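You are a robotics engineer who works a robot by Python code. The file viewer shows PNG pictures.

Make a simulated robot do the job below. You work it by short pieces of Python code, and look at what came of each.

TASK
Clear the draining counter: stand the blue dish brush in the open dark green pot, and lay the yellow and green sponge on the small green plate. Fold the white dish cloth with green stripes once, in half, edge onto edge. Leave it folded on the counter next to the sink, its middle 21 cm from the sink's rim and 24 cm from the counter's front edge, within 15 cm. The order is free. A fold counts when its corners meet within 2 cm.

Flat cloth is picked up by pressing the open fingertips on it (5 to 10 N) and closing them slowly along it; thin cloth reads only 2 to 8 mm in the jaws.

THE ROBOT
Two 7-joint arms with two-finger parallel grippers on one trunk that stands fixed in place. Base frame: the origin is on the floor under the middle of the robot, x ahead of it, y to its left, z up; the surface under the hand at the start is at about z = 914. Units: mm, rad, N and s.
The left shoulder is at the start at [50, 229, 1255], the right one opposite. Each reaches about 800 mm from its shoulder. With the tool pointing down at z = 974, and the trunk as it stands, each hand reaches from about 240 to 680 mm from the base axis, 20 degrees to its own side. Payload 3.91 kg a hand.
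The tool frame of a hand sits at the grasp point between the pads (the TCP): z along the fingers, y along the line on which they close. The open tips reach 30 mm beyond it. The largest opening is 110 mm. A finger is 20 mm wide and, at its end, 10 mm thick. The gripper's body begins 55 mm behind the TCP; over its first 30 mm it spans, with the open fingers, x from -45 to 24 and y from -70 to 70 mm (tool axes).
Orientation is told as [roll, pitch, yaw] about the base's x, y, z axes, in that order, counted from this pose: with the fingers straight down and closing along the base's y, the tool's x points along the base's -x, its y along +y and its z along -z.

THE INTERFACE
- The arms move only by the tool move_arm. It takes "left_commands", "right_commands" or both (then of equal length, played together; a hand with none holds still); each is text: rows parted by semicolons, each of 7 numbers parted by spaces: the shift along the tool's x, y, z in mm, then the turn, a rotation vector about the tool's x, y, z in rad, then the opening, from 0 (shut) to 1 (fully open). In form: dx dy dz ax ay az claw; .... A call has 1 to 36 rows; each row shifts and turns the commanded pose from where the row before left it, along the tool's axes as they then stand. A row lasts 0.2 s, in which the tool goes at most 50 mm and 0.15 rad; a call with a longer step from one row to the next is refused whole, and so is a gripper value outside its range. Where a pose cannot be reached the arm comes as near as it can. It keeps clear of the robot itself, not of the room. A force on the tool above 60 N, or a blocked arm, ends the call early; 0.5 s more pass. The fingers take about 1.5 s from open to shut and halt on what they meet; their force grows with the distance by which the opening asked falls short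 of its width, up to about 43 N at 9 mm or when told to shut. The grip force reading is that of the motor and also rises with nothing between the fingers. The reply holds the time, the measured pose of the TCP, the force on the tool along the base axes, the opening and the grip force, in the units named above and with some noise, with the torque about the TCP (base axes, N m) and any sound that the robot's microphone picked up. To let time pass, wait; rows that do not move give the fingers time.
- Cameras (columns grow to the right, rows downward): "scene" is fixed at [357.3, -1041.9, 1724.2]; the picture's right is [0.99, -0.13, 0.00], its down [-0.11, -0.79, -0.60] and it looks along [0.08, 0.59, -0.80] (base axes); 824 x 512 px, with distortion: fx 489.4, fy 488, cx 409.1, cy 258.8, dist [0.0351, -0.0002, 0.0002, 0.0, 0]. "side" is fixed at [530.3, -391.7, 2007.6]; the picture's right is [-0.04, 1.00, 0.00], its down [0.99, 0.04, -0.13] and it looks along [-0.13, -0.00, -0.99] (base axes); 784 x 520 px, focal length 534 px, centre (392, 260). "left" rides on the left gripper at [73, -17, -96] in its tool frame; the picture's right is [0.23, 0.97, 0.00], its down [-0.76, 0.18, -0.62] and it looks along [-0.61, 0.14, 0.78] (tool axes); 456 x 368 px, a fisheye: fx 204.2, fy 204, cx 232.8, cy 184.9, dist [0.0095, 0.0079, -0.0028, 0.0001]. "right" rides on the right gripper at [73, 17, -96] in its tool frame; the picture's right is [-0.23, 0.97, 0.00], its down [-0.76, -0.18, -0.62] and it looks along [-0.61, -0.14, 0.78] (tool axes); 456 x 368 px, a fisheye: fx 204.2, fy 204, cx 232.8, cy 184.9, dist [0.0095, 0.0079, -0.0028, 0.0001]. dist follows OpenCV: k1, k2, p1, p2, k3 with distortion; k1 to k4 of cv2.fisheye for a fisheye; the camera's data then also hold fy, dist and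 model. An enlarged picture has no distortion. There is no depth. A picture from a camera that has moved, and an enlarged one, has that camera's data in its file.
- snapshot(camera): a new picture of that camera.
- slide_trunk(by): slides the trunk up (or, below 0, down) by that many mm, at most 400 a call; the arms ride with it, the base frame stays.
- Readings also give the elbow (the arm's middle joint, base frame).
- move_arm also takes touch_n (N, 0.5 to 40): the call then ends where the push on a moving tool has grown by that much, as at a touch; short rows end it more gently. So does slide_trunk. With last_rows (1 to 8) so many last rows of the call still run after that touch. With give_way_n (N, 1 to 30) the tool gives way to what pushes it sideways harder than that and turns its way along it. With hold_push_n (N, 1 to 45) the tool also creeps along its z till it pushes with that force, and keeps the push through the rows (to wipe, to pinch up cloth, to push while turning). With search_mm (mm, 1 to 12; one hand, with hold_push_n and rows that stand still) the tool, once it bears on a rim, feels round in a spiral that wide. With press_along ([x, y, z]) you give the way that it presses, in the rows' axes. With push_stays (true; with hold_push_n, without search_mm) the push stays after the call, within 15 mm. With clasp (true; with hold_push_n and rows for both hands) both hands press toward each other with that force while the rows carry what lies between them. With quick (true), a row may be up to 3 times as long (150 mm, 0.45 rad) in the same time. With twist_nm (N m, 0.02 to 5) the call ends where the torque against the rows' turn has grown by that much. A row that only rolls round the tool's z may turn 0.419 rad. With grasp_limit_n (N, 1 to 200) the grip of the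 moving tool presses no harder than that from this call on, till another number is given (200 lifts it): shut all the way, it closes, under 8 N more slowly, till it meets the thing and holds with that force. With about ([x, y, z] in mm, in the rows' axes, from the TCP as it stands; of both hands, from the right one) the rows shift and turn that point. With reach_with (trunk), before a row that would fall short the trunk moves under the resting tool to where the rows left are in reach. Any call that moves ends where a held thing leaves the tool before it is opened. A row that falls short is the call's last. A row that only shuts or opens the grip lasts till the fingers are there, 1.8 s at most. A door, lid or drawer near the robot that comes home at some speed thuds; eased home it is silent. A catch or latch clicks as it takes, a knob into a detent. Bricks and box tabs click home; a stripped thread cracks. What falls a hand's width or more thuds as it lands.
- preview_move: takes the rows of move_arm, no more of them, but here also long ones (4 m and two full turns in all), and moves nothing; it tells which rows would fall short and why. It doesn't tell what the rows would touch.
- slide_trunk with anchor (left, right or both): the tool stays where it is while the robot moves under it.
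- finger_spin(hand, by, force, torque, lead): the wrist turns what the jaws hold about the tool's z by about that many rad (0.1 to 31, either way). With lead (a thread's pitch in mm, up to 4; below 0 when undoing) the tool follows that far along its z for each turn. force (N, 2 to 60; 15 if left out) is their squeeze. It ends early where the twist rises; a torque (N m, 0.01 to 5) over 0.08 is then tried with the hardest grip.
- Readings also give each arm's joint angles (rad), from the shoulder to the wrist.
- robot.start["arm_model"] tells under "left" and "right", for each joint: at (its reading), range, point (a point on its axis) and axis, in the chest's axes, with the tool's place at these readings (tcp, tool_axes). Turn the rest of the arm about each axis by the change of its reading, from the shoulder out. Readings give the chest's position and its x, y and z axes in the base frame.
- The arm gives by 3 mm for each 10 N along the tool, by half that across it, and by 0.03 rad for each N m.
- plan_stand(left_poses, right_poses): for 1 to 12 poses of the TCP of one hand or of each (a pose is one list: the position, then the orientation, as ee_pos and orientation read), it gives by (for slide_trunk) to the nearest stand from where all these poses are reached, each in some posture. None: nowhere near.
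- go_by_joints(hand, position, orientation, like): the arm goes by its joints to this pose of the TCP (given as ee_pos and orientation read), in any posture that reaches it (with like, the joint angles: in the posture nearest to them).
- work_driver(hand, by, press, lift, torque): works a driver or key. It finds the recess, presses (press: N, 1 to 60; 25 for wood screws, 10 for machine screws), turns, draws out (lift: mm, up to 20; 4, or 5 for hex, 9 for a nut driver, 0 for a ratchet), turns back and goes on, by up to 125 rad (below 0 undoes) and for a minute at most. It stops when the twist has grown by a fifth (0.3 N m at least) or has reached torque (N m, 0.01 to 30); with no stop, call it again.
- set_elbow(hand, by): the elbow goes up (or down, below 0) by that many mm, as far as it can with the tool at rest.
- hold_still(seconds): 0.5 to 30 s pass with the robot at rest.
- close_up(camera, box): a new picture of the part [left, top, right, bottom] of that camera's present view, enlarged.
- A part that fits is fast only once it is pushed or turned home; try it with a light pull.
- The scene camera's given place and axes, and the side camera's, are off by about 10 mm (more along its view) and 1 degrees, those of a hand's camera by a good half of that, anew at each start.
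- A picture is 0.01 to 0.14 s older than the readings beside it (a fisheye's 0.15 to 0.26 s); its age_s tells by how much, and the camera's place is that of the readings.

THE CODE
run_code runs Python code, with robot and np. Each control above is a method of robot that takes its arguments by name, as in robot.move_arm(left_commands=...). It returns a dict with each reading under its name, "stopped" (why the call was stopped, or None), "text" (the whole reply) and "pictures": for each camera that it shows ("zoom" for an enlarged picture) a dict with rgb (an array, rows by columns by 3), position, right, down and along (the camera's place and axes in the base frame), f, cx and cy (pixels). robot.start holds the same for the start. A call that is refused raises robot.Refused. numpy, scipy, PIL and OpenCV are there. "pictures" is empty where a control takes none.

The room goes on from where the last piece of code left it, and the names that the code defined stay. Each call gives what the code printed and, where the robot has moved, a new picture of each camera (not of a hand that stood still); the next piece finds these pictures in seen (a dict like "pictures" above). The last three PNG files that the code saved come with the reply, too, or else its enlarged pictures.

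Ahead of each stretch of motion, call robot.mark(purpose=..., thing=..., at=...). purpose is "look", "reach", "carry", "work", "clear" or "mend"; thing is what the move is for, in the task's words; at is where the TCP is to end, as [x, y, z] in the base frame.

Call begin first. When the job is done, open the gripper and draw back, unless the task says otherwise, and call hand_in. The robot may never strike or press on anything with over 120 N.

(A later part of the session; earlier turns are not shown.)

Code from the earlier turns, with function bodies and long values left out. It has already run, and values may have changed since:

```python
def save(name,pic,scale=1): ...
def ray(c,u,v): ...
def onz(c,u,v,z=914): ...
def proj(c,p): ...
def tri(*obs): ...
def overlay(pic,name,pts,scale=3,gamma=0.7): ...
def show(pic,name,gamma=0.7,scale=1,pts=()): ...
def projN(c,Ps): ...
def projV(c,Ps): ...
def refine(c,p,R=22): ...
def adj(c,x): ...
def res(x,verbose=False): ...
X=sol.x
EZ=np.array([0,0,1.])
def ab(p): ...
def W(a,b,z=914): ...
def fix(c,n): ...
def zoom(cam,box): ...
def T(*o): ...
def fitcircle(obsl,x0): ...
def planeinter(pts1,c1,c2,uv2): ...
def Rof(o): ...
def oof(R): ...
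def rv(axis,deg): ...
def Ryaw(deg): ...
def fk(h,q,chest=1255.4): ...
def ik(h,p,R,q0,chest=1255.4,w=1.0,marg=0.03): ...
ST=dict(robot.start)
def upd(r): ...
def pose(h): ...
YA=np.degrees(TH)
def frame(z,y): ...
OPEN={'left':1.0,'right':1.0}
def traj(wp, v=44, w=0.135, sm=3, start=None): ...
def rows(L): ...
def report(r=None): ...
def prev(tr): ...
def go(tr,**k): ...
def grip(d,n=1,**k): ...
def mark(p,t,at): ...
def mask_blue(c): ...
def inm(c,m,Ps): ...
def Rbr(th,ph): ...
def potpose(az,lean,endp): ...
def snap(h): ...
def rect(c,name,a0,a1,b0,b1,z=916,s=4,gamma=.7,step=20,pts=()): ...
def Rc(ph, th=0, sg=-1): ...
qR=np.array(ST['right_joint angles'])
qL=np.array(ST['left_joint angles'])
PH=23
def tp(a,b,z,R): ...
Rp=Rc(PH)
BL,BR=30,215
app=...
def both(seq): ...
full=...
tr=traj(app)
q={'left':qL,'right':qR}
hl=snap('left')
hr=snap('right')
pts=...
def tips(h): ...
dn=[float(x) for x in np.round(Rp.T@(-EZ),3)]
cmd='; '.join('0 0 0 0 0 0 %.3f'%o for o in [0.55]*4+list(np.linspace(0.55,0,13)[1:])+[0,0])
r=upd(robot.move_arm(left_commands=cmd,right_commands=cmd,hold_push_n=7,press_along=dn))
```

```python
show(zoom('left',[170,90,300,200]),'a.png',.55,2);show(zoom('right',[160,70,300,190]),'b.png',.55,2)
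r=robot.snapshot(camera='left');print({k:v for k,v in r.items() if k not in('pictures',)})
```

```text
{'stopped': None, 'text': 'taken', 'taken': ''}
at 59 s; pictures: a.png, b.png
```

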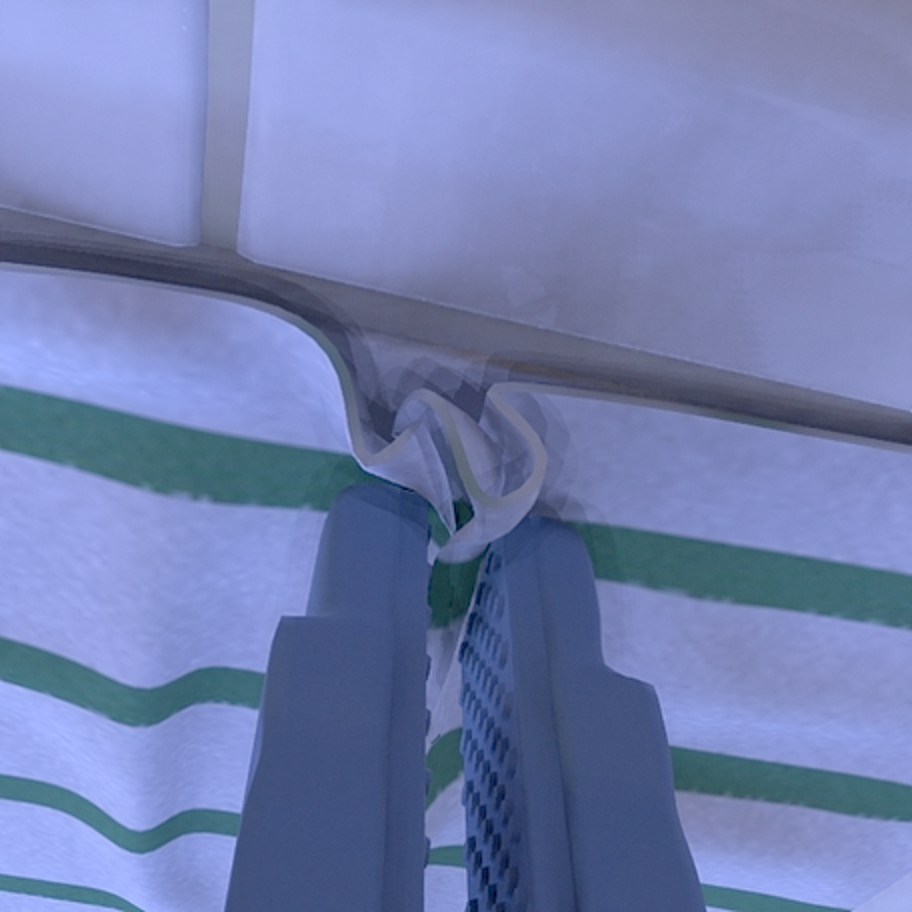

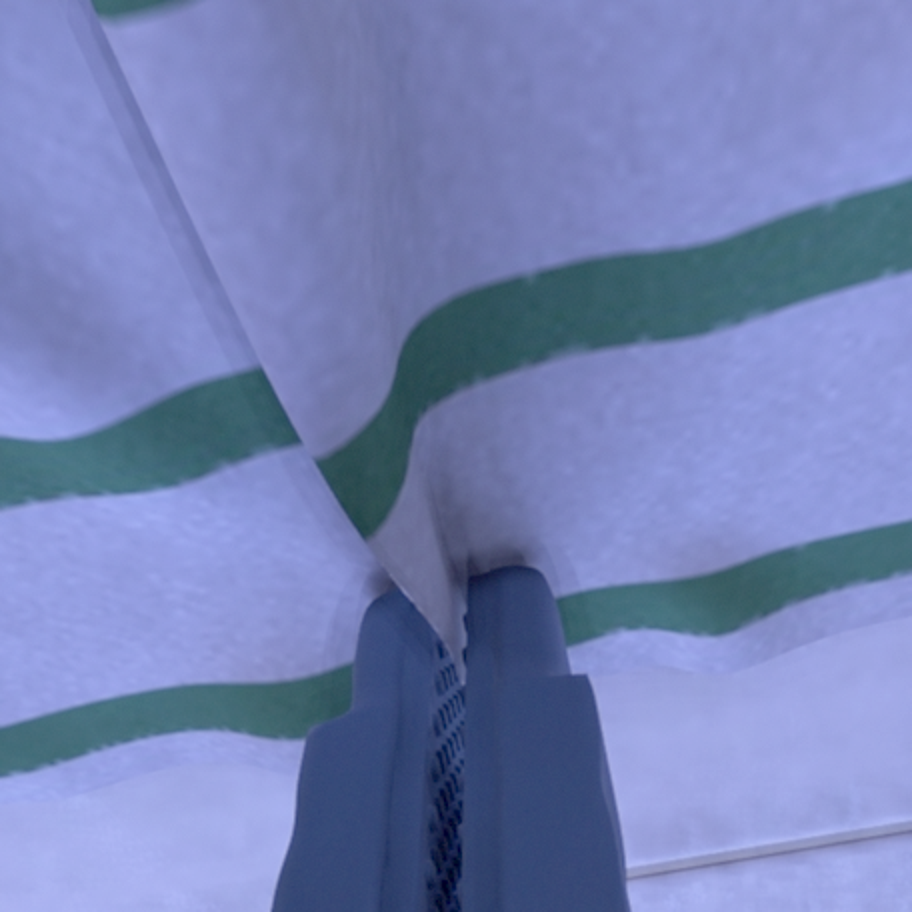

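```python
BL,BR=30.5,216
mark('work','the white dish cloth with green stripes',tp(680,BR,1030,Rc(PH,8)))
r=go(traj(both([(655,985,0,0,0,18),(680,1028,8,1,0,18)]),sm=2))
print(tips('left'),tips('right'))
show(zoom('scene',[390,40,590,220]),'c.png',.7,1.6)
show(snap('left'),'a.png',.55,2);show(snap('right'),'b.png',.55,2)
```

```text
stopped: None t 61.2
left xyz [ 574.3  -90.6 1049.4] ab [ 675.75   20.07 1049.4 ] rpy [  8.5 -22.4 -48.1] F [0.2, 1.2, -0.9] w 7.0 gf 14.6 q [ 1.56 -0.01 -1.66  1.12 -1.82  1.16 -2.75] elb [358.7, 206.3, 1249.0]
right xyz [ 705.8 -220.1 1051.3] ab [ 676.91  204.63 1051.3 ] rpy [  8.8 -22.5 -48.5] F [-0.6, 0.1, 0.6] w 2.4 gf 43.1 q [ 1.45  0.26 -1.35  0.69 -2.12  1.33 -1.88] elb [352.4, -290.3, 1220.9]
chest [-0.5, -0.5, 1254.2]
[ 679.57   31.61 1021.97] [ 680.79  216.24 1023.92]
at 64 s; pictures: scene, right, left, side, c.png, a.png, b.png
```

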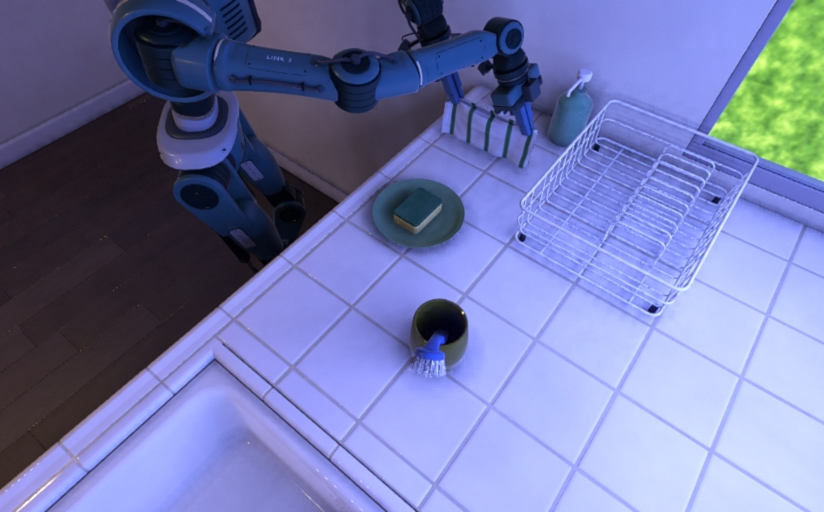

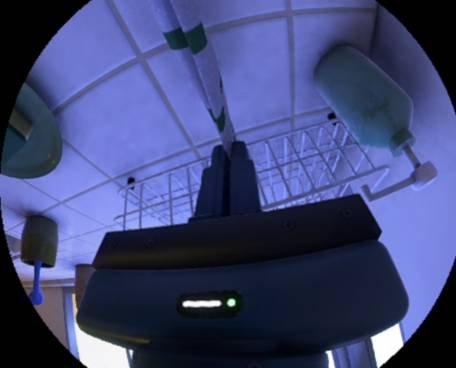

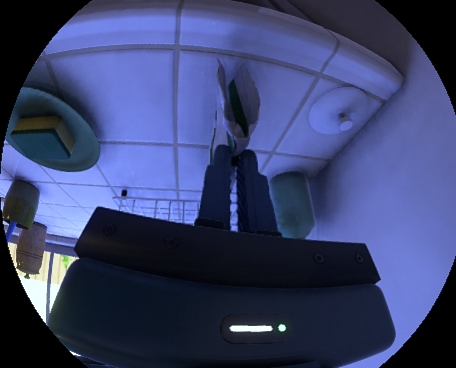

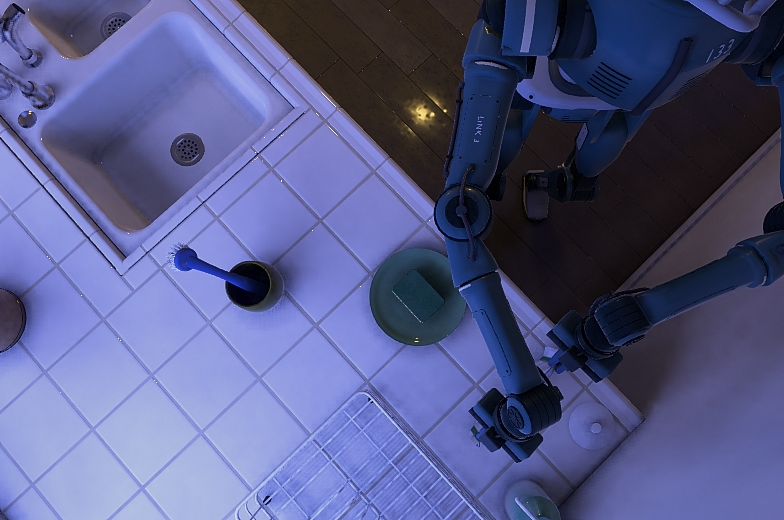

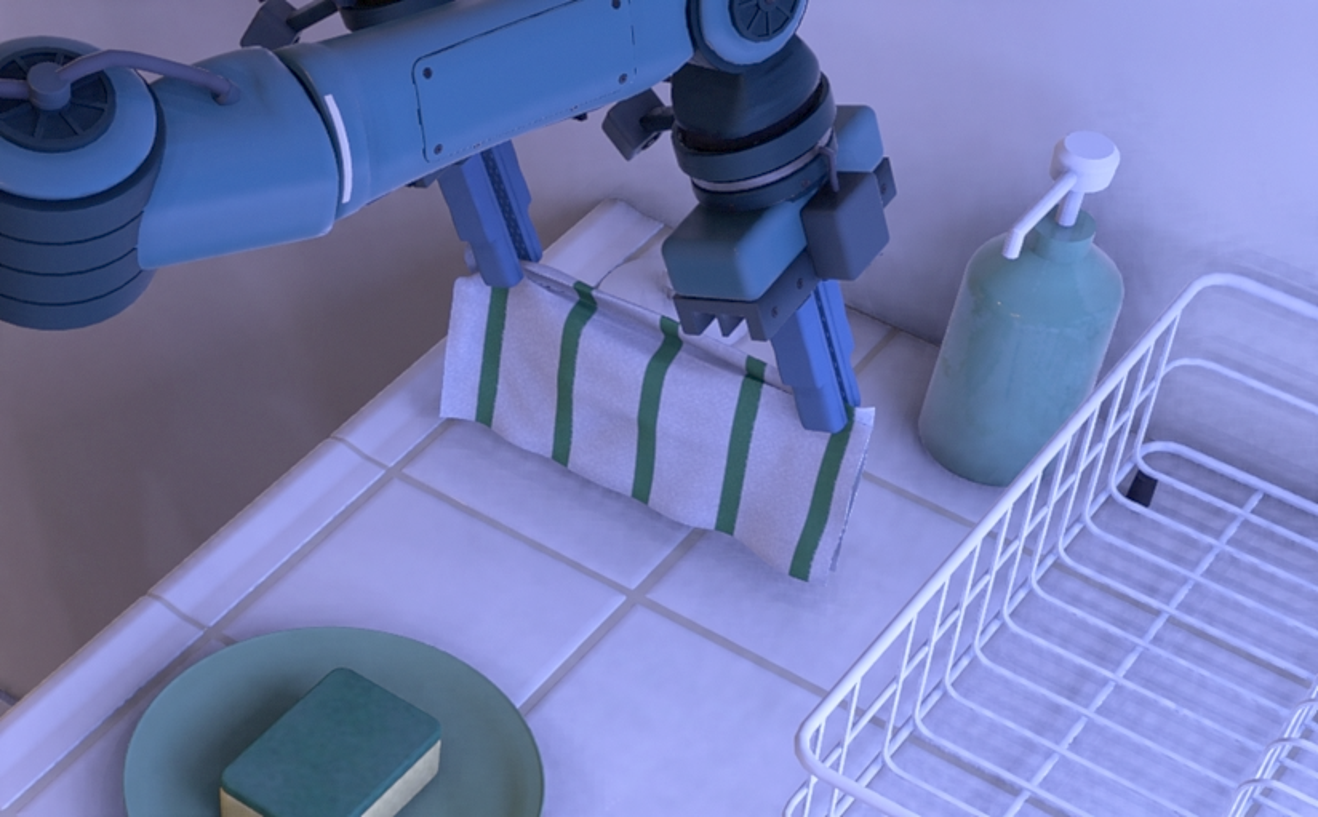

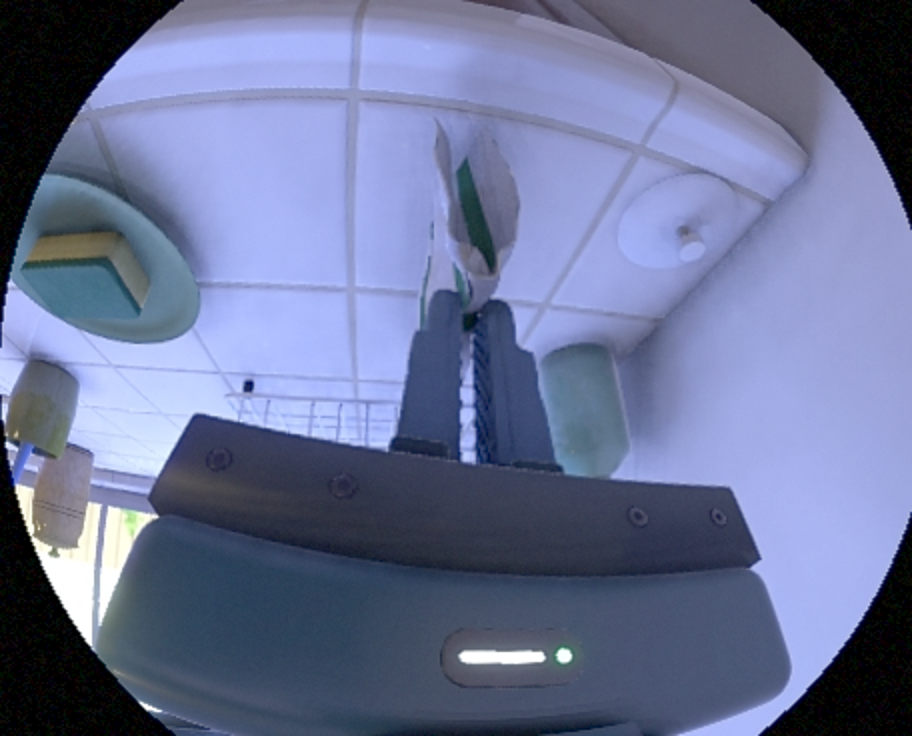

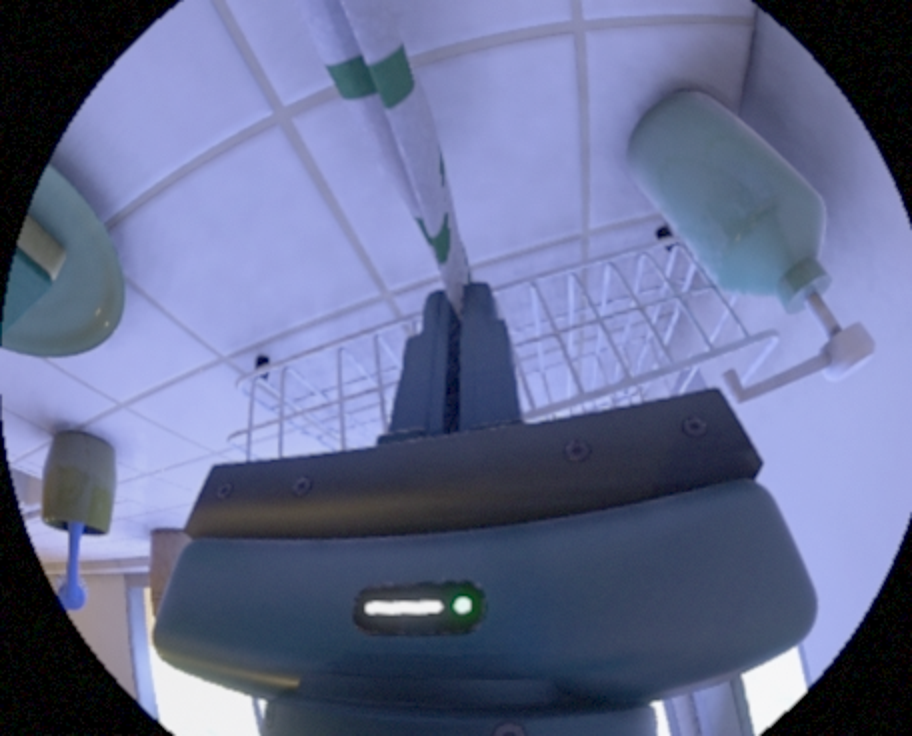

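```python
def both2(seq,db): 
    return {'left':[(tp(a-0.7,BL-1+db*f,z,Rc(PH,th)),Rc(PH,th),o,v) for a,z,th,f,o,v in seq],'right':[(tp(a+0.7,BR+0.5+db*f,z,Rc(PH,th)),Rc(PH,th),o,v) for a,z,th,f,o,v in seq]}
for db,th,ae in((10,24,571),(10,20,571),(0,24,571)):
    seq=[(665,1004,11,1,0,16),(612,962,th*.8,1,0,18),(ae,930,th,1,0,16),(ae-22,965,th-6,1,.2,16)]
    tr=traj(both2(seq,db),sm=2);prev(tr)
    q={h:np.array(ST[h+'_joint angles']) for h in('left','right')}
    for k in(2,3):
        h='left';x=both2(seq,db)[h][k];print(ik(h,x[0],x[1],q[h],w=.3))
```

```text
14 rows: every row is in reach
(array([ 1.43, -0.36, -1.91,  1.03, -2.15,  1.21, -2.39]), np.float64(0.00043530975064829183))
(array([ 1.49, -0.34, -1.82,  1.1 , -2.05,  1.23, -2.4 ]), np.float64(0.00037418496155932875))
14 rows: every row is in reach
(array([ 1.42, -0.33, -1.88,  1.05, -2.11,  1.18, -2.41]), np.float64(0.00040737056368803673))
(array([ 1.48, -0.3 , -1.79,  1.11, -2.02,  1.19, -2.42]), np.float64(0.0003817951958170525))
14 rows: every row is in reach
(array([ 1.43, -0.33, -1.91,  1.1 , -2.16,  1.23, -2.36]), np.float64(0.00046763921607677203))
(array([ 1.5 , -0.31, -1.82,  1.16, -2.06,  1.24, -2.36]), np.float64(0.0004164360302718709))
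at 64 s; pictures: scene, side
```

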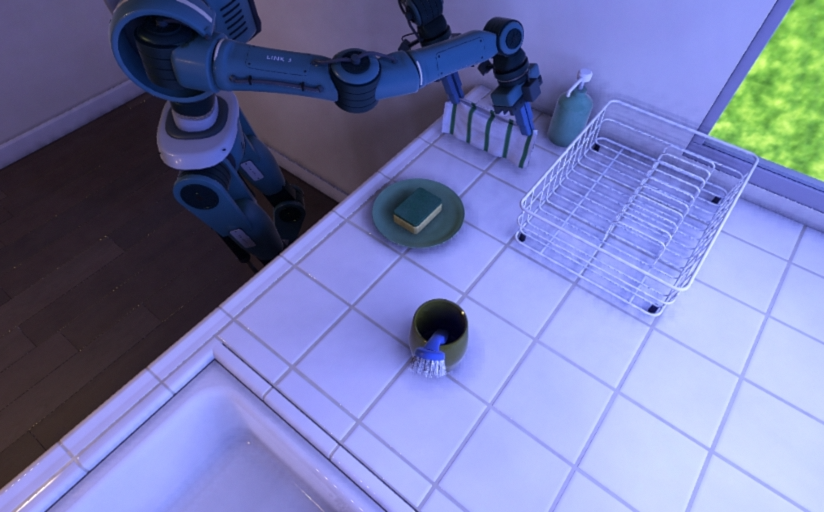

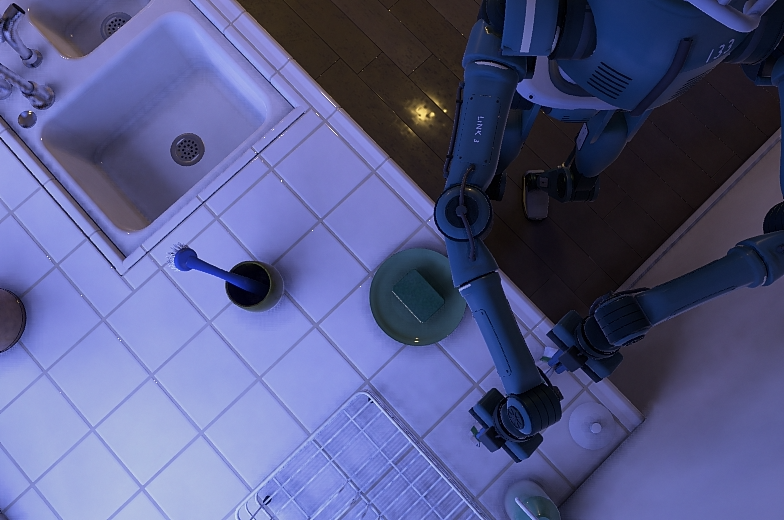

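```python
db,th,ae=8,23,571
seq=[(665,1004,11,1,0,16),(612,962,th*.8,1,0,18),(ae,930,th,1,0,16)]
wp=both2(seq,db)
mark('work','the white dish cloth with green stripes',wp['right'][-1][0])
go(traj(wp,sm=2))
print(tips('left'),tips('right'))
show(zoom('scene',[380,70,580,230]),'c.png',.7,1.6)
rect(zoom('side',[400,290,600,480]),'a.png',500,810,-50,270,s=3)
show(snap('left'),'b.png',.55,2)
```

```text
stopped: None t 66.3
left xyz [ 496.9 -174.1  957.2] ab [561.97  24.22 957.2 ] rpy [ 25.  -21.1 -54.3] F [1.8, -1.4, -0.1] w 7.0 gf 14.3 q [ 1.45 -0.34 -1.92  1.07 -2.13  1.2  -2.37] elb [334.5, 105.3, 1212.2]
right xyz [ 628.7 -308.2  955.9] ab [560.08 212.24 955.9 ] rpy [ 24.5 -21.3 -54. ] F [-1.4, 1.0, -0.2] w 2.4 gf 43.0 q [ 1.14  0.79 -1.32  1.34 -2.2   0.98 -1.63] elb [260.1, -435.5, 1160.2]
chest [-0.6, -0.4, 1254.2]
[572.88  35.94 931.83] [570.81 223.98 930.46]
at 66 s; pictures: scene, right, left, side, c.png, a.png, b.png
```

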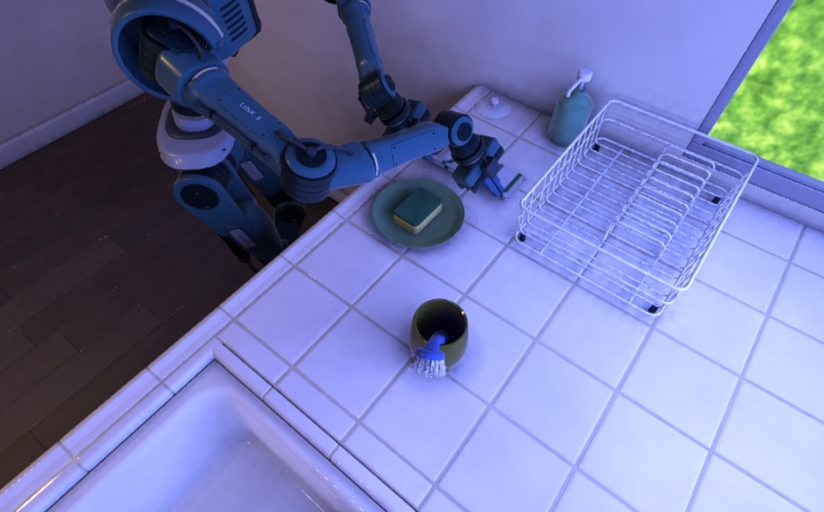

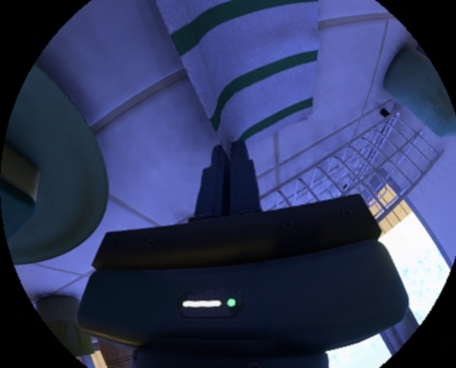

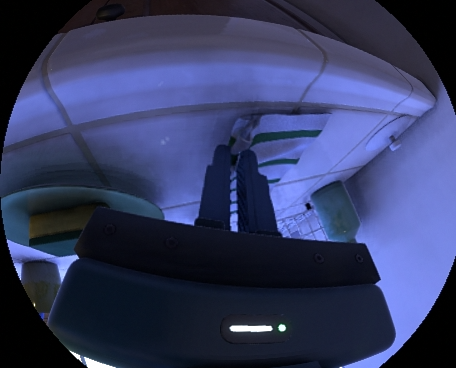

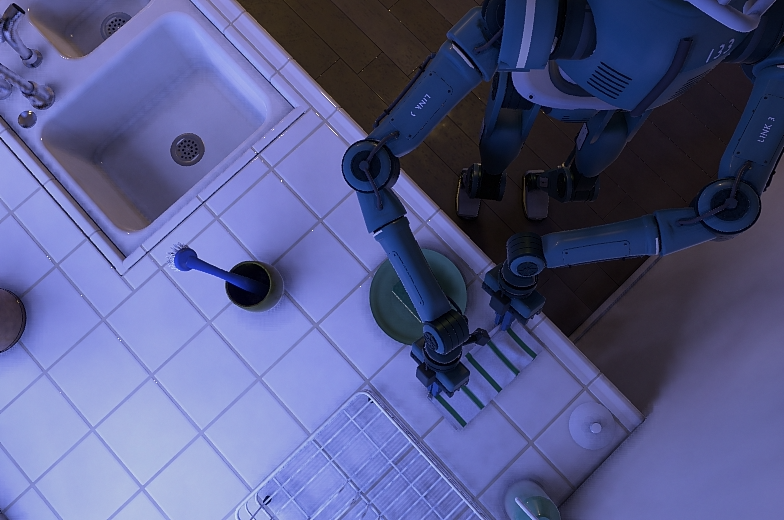

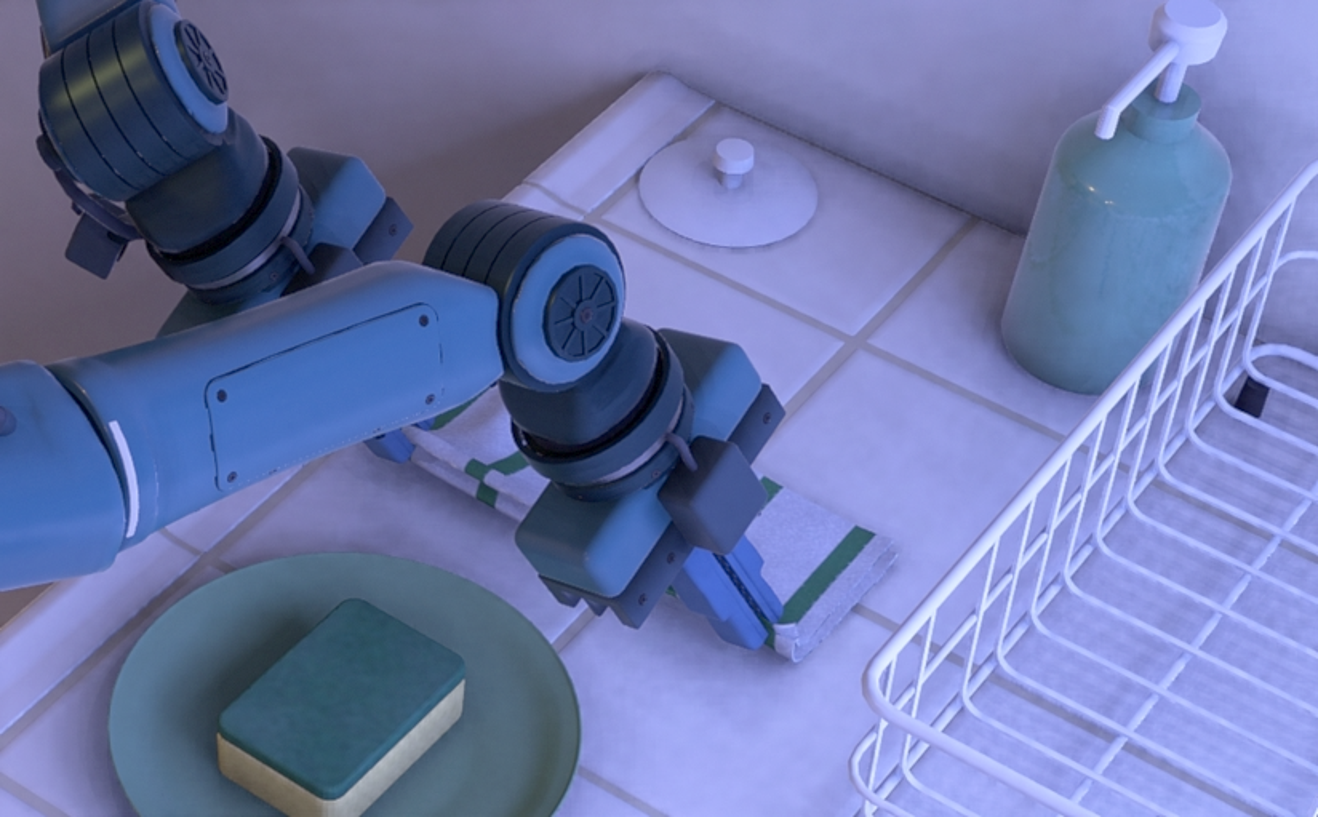

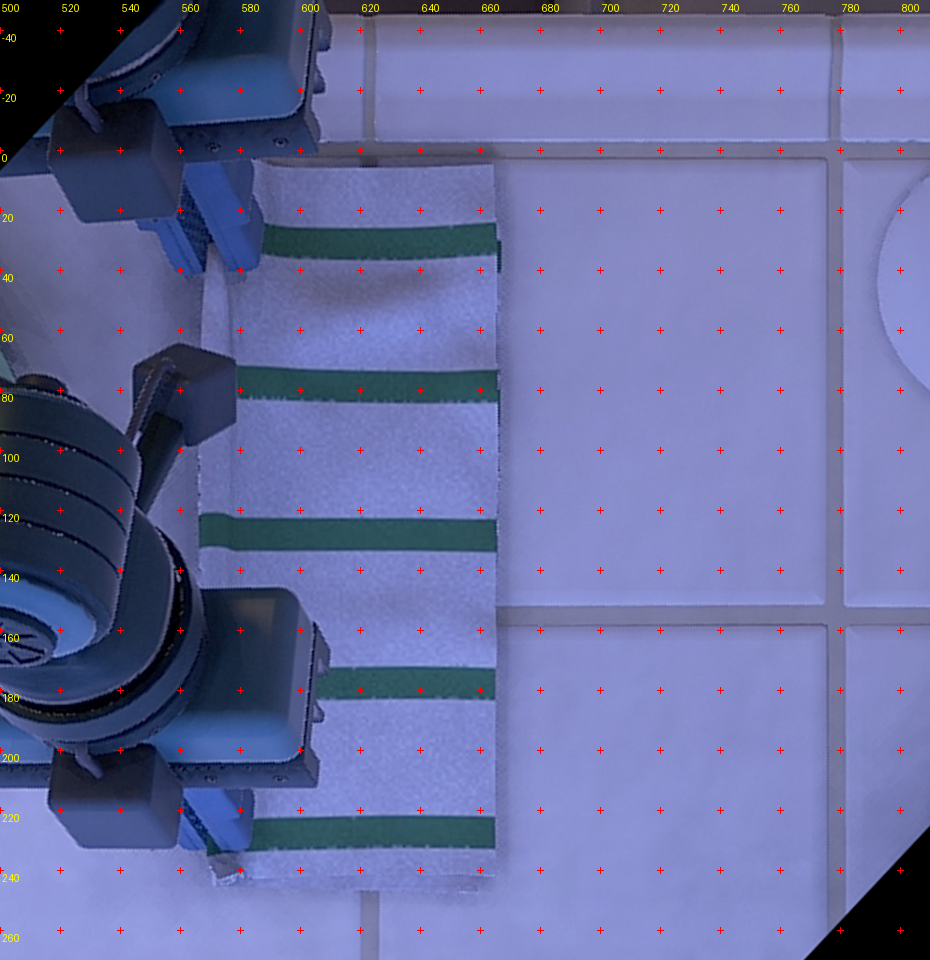

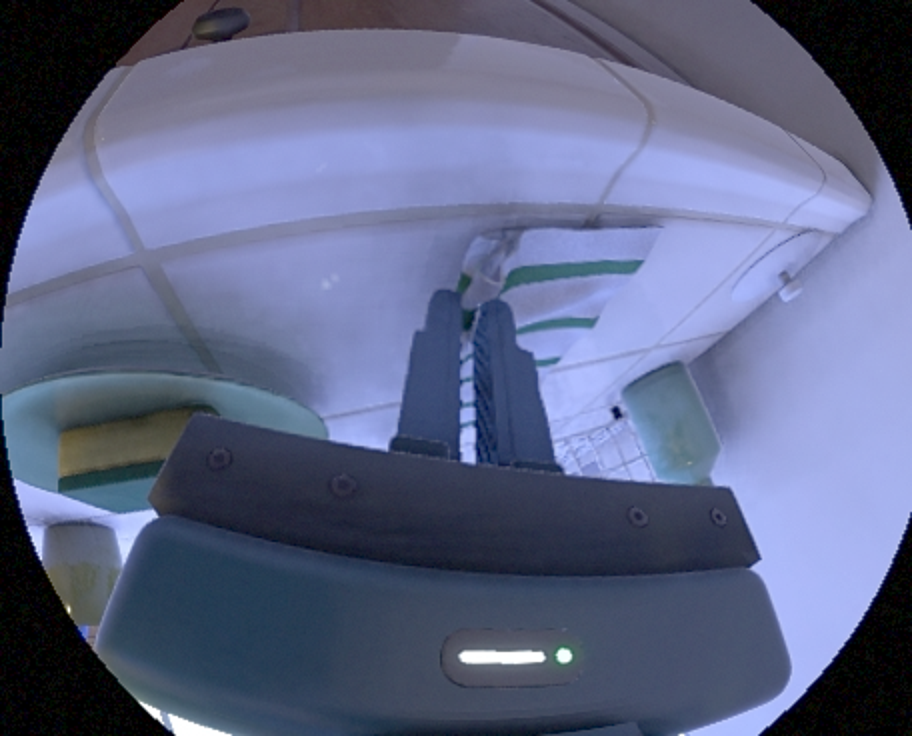

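```python
wp=both2([(552,945,23,1,0.2,12),(545,985,16,1,0.25,20)],db)
mark('clear','the white dish cloth with green stripes',wp['right'][-1][0])
grip({'left':0.2,'right':0.18})
go(traj(wp,sm=2))
show(zoom('scene',[380,70,580,230]),'c.png',.7,1.6)
rect(zoom('side',[400,290,600,480]),'a.png',500,810,-50,270,s=3)
show(snap('left'),'b.png',.55,2)
```

```text
stopped: None t 66.9
left xyz [ 496.9 -173.8  957.1] ab [562.19  24.01 957.1 ] rpy [ 25.  -21.1 -54.3] F [0.6, 0.1, -0.6] w 21.9 gf 0.2 q [ 1.45 -0.34 -1.92  1.07 -2.13  1.2  -2.37] elb [334.5, 105.3, 1212.2]
right xyz [ 631.2 -309.6  954.4] ab [560.85 215.   954.4 ] rpy [ 24.5 -21.3 -54.1] F [0.0, -0.2, -0.6] w 19.7 gf 0.1 q [ 1.14  0.79 -1.32  1.33 -2.2   0.98 -1.63] elb [262.0, -436.0, 1161.3]
chest [-0.5, -0.3, 1254.2]
stopped: None t 69.1
left xyz [ 479.8 -192.4 1010.1] ab [ 536.94   25.03 1010.1 ] rpy [ 17.1 -22.2 -51.7] F [-0.2, 0.3, 0.7] w 27.6 gf 0.0 q [ 1.52 -0.31 -1.78  1.14 -2.01  1.24 -2.4 ] elb [340.9, 111.7, 1236.3]
right xyz [ 610.9 -324.3 1012.3] ab [ 536.11  211.   1012.3 ] rpy [ 17.2 -21.7 -51.6] F [-0.2, -0.4, -0.4] w 27.6 gf 0.1 q [ 1.25  0.84 -1.31  1.42 -2.13  1.22 -1.68] elb [261.3, -447.1, 1189.5]
chest [-0.5, -0.3, 1254.2]
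at 69 s; pictures: scene, right, left, side, c.png, a.png, b.png
```

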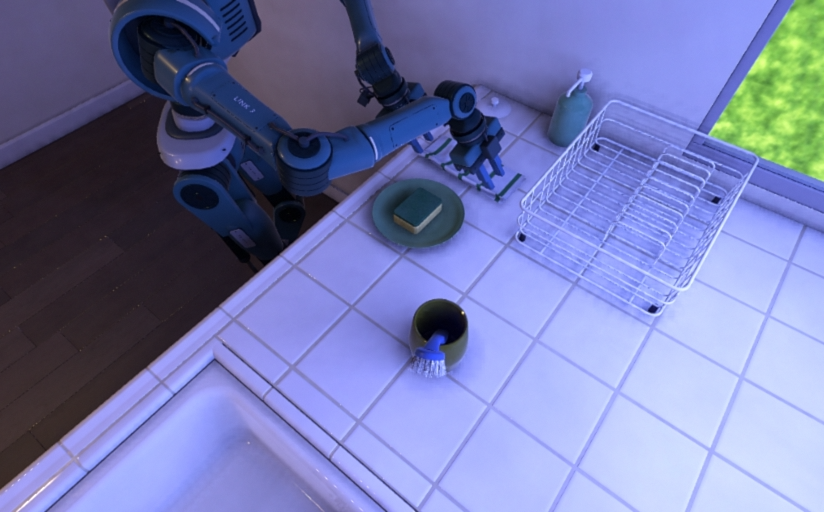

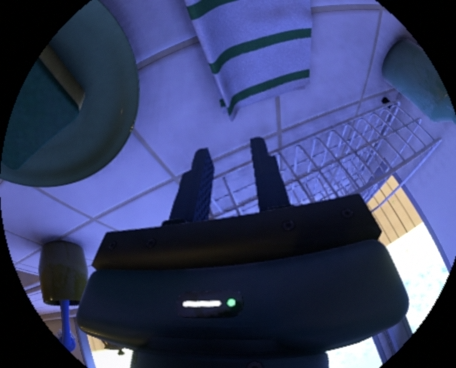

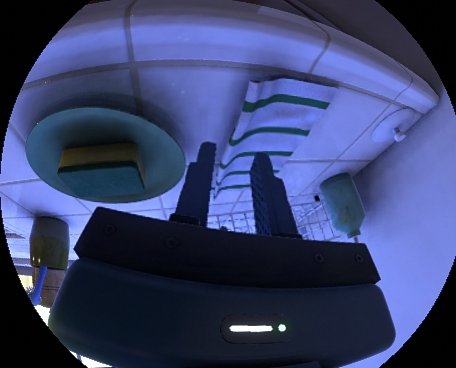

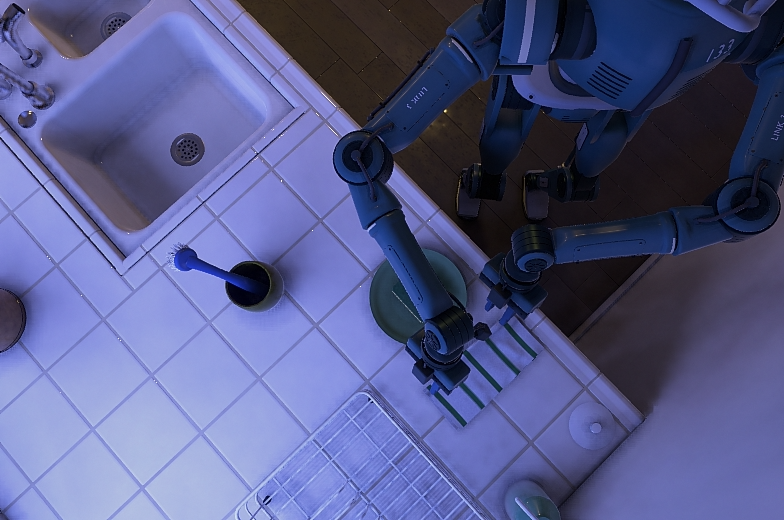

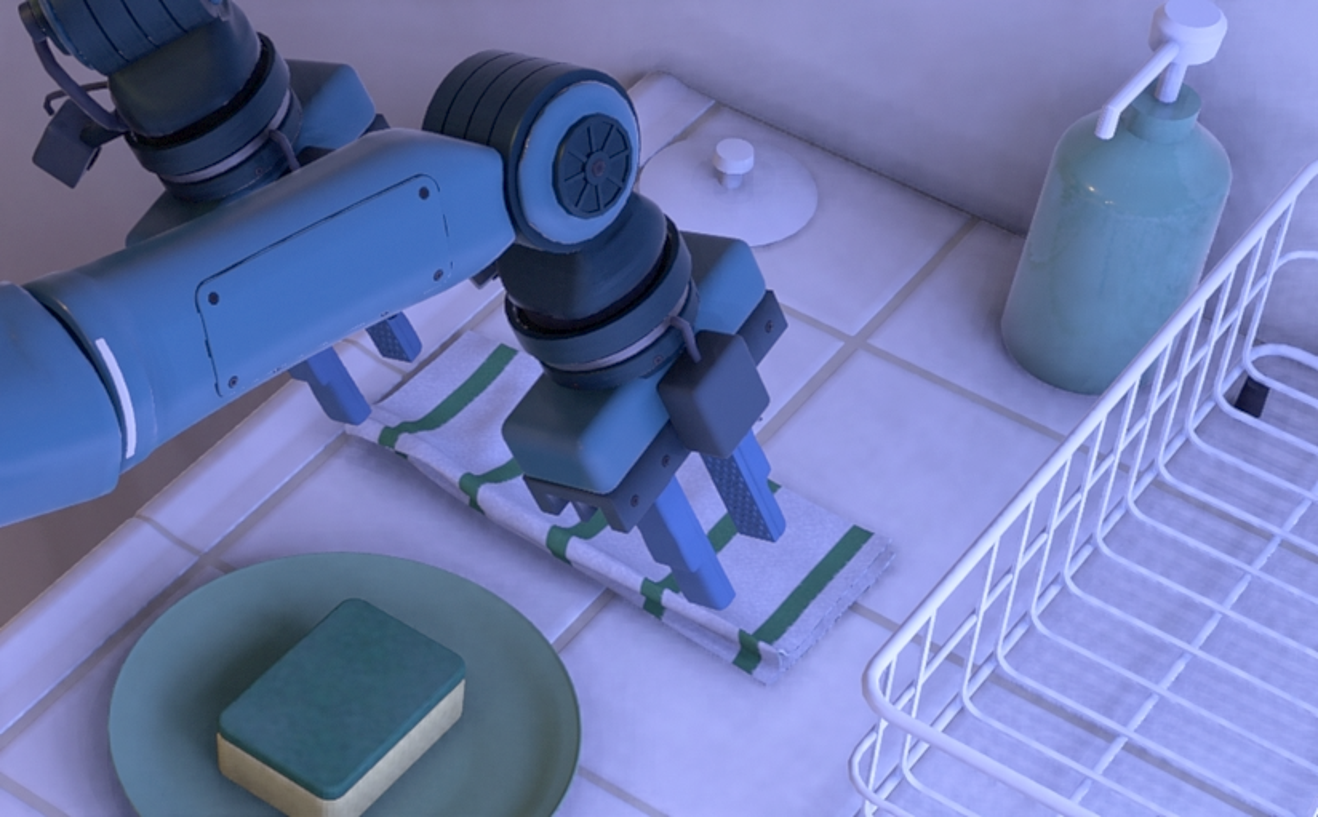

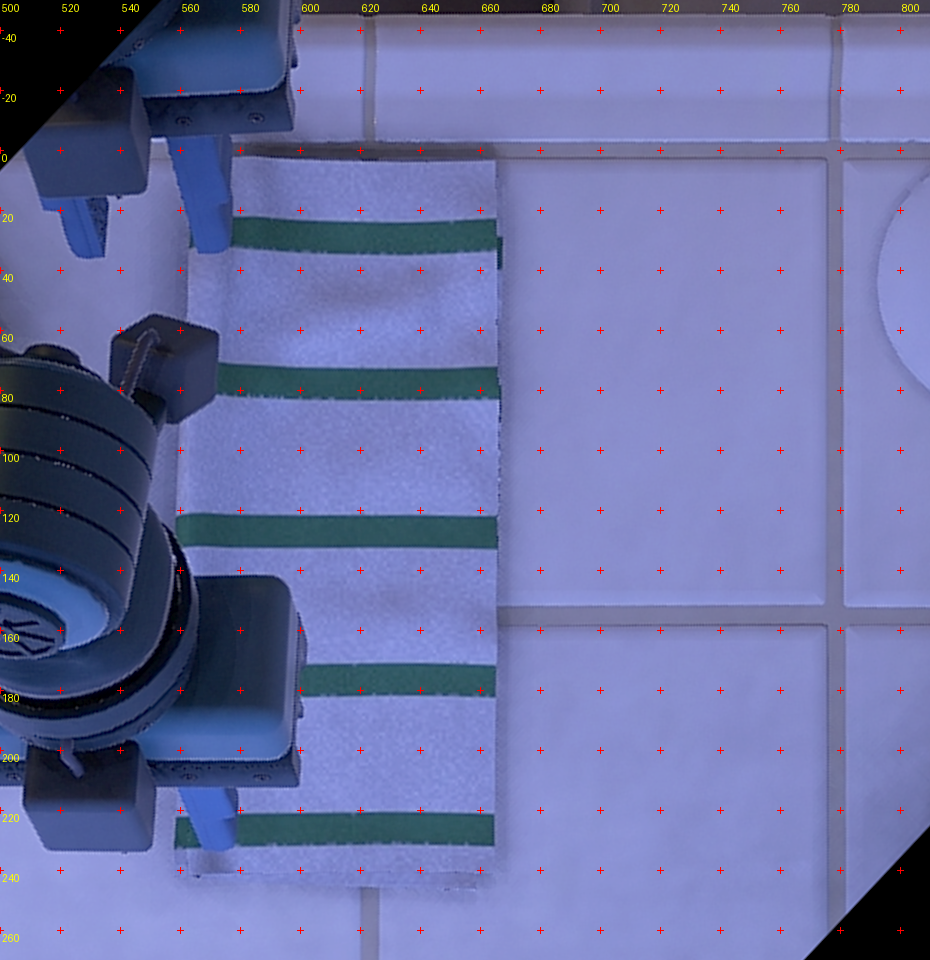

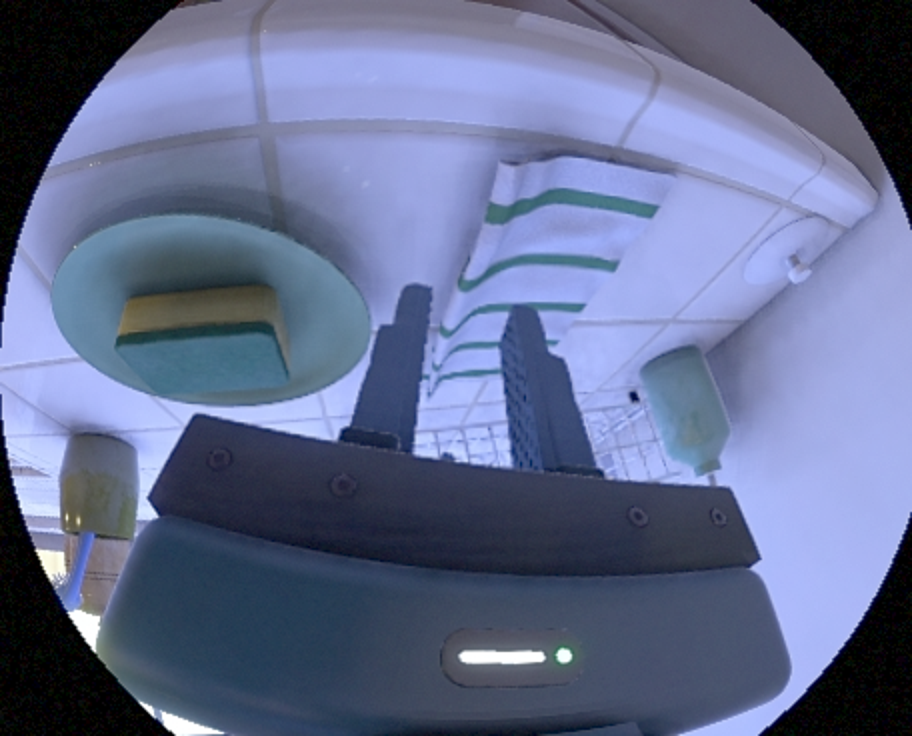

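```python
Rv=Ryaw(YA-180);PA,PB=616,44
pl,Rl=pose('left')
wp={'left':[(np.array([440,-60,1120.]),Ryaw(-35),0.6),(np.array([415,-15,1160.]),Ryaw(-30),1.0),(np.array([415,-15,1165.]),Ryaw(-30),1.0)],
    'right':[(tp(590,150,1010,Rc(10,8)),rv(EZ,-45)@Rc(10,8),0.46),(tp(PA,PB,965,Rv),Rv,0.46),(tp(PA,PB,932,Rv),Rv,0.46,18)]}
tr=traj(wp);prev(tr)
print([round(float(np.linalg.norm(a[0]-b[0]))) for a,b in zip(tr['left'],tr['right'])])
mark('reach','the white dish cloth with green stripes',tp(PA,PB,917,Rv))
go(tr)
print(tips('right'))
show(zoom('scene',[380,70,580,230]),'c.png',.7,1.6)
rect(zoom('side',[400,290,600,480]),'a.png',500,810,-50,270,s=3)
show(snap('right'),'b.png',.55,2.5,[('',W(PA,PB+s,917)) for s in(-35,-25,25,35)])
```

```text
17 rows: every row is in reach
[186, 188, 192, 201, 212, 224, 236, 246, 250, 251, 249, 248, 249, 252, 259, 268, 276, 278]
stopped: None t 72.9
left xyz [ 415.2  -16.8 1166.4] ab [ 615.67 -144.7  1166.4 ] rpy [  0.4   0.  -29.9] F [0.3, -0.2, 0.4] w 108.6 gf 0.2 q [ 1.72  0.2  -1.42  1.61 -1.42  1.75 -2.23] elb [357.5, 272.0, 1301.5]
right xyz [ 549.  -148.6  961.3] ab [616.82  43.11 961.3 ] rpy [   0.3    0.2 -134.8] F [0.3, 0.5, -0.4] w 51.0 gf 0.2 q [ 1.11  0.41 -1.13  1.27 -2.05  1.66 -0.05] elb [314.1, -335.7, 1133.1]
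chest [-0.5, -0.3, 1254.3]
[616.91  43.26 931.3 ]
at 73 s; pictures: scene, right, left, side, c.png, a.png, b.png
```

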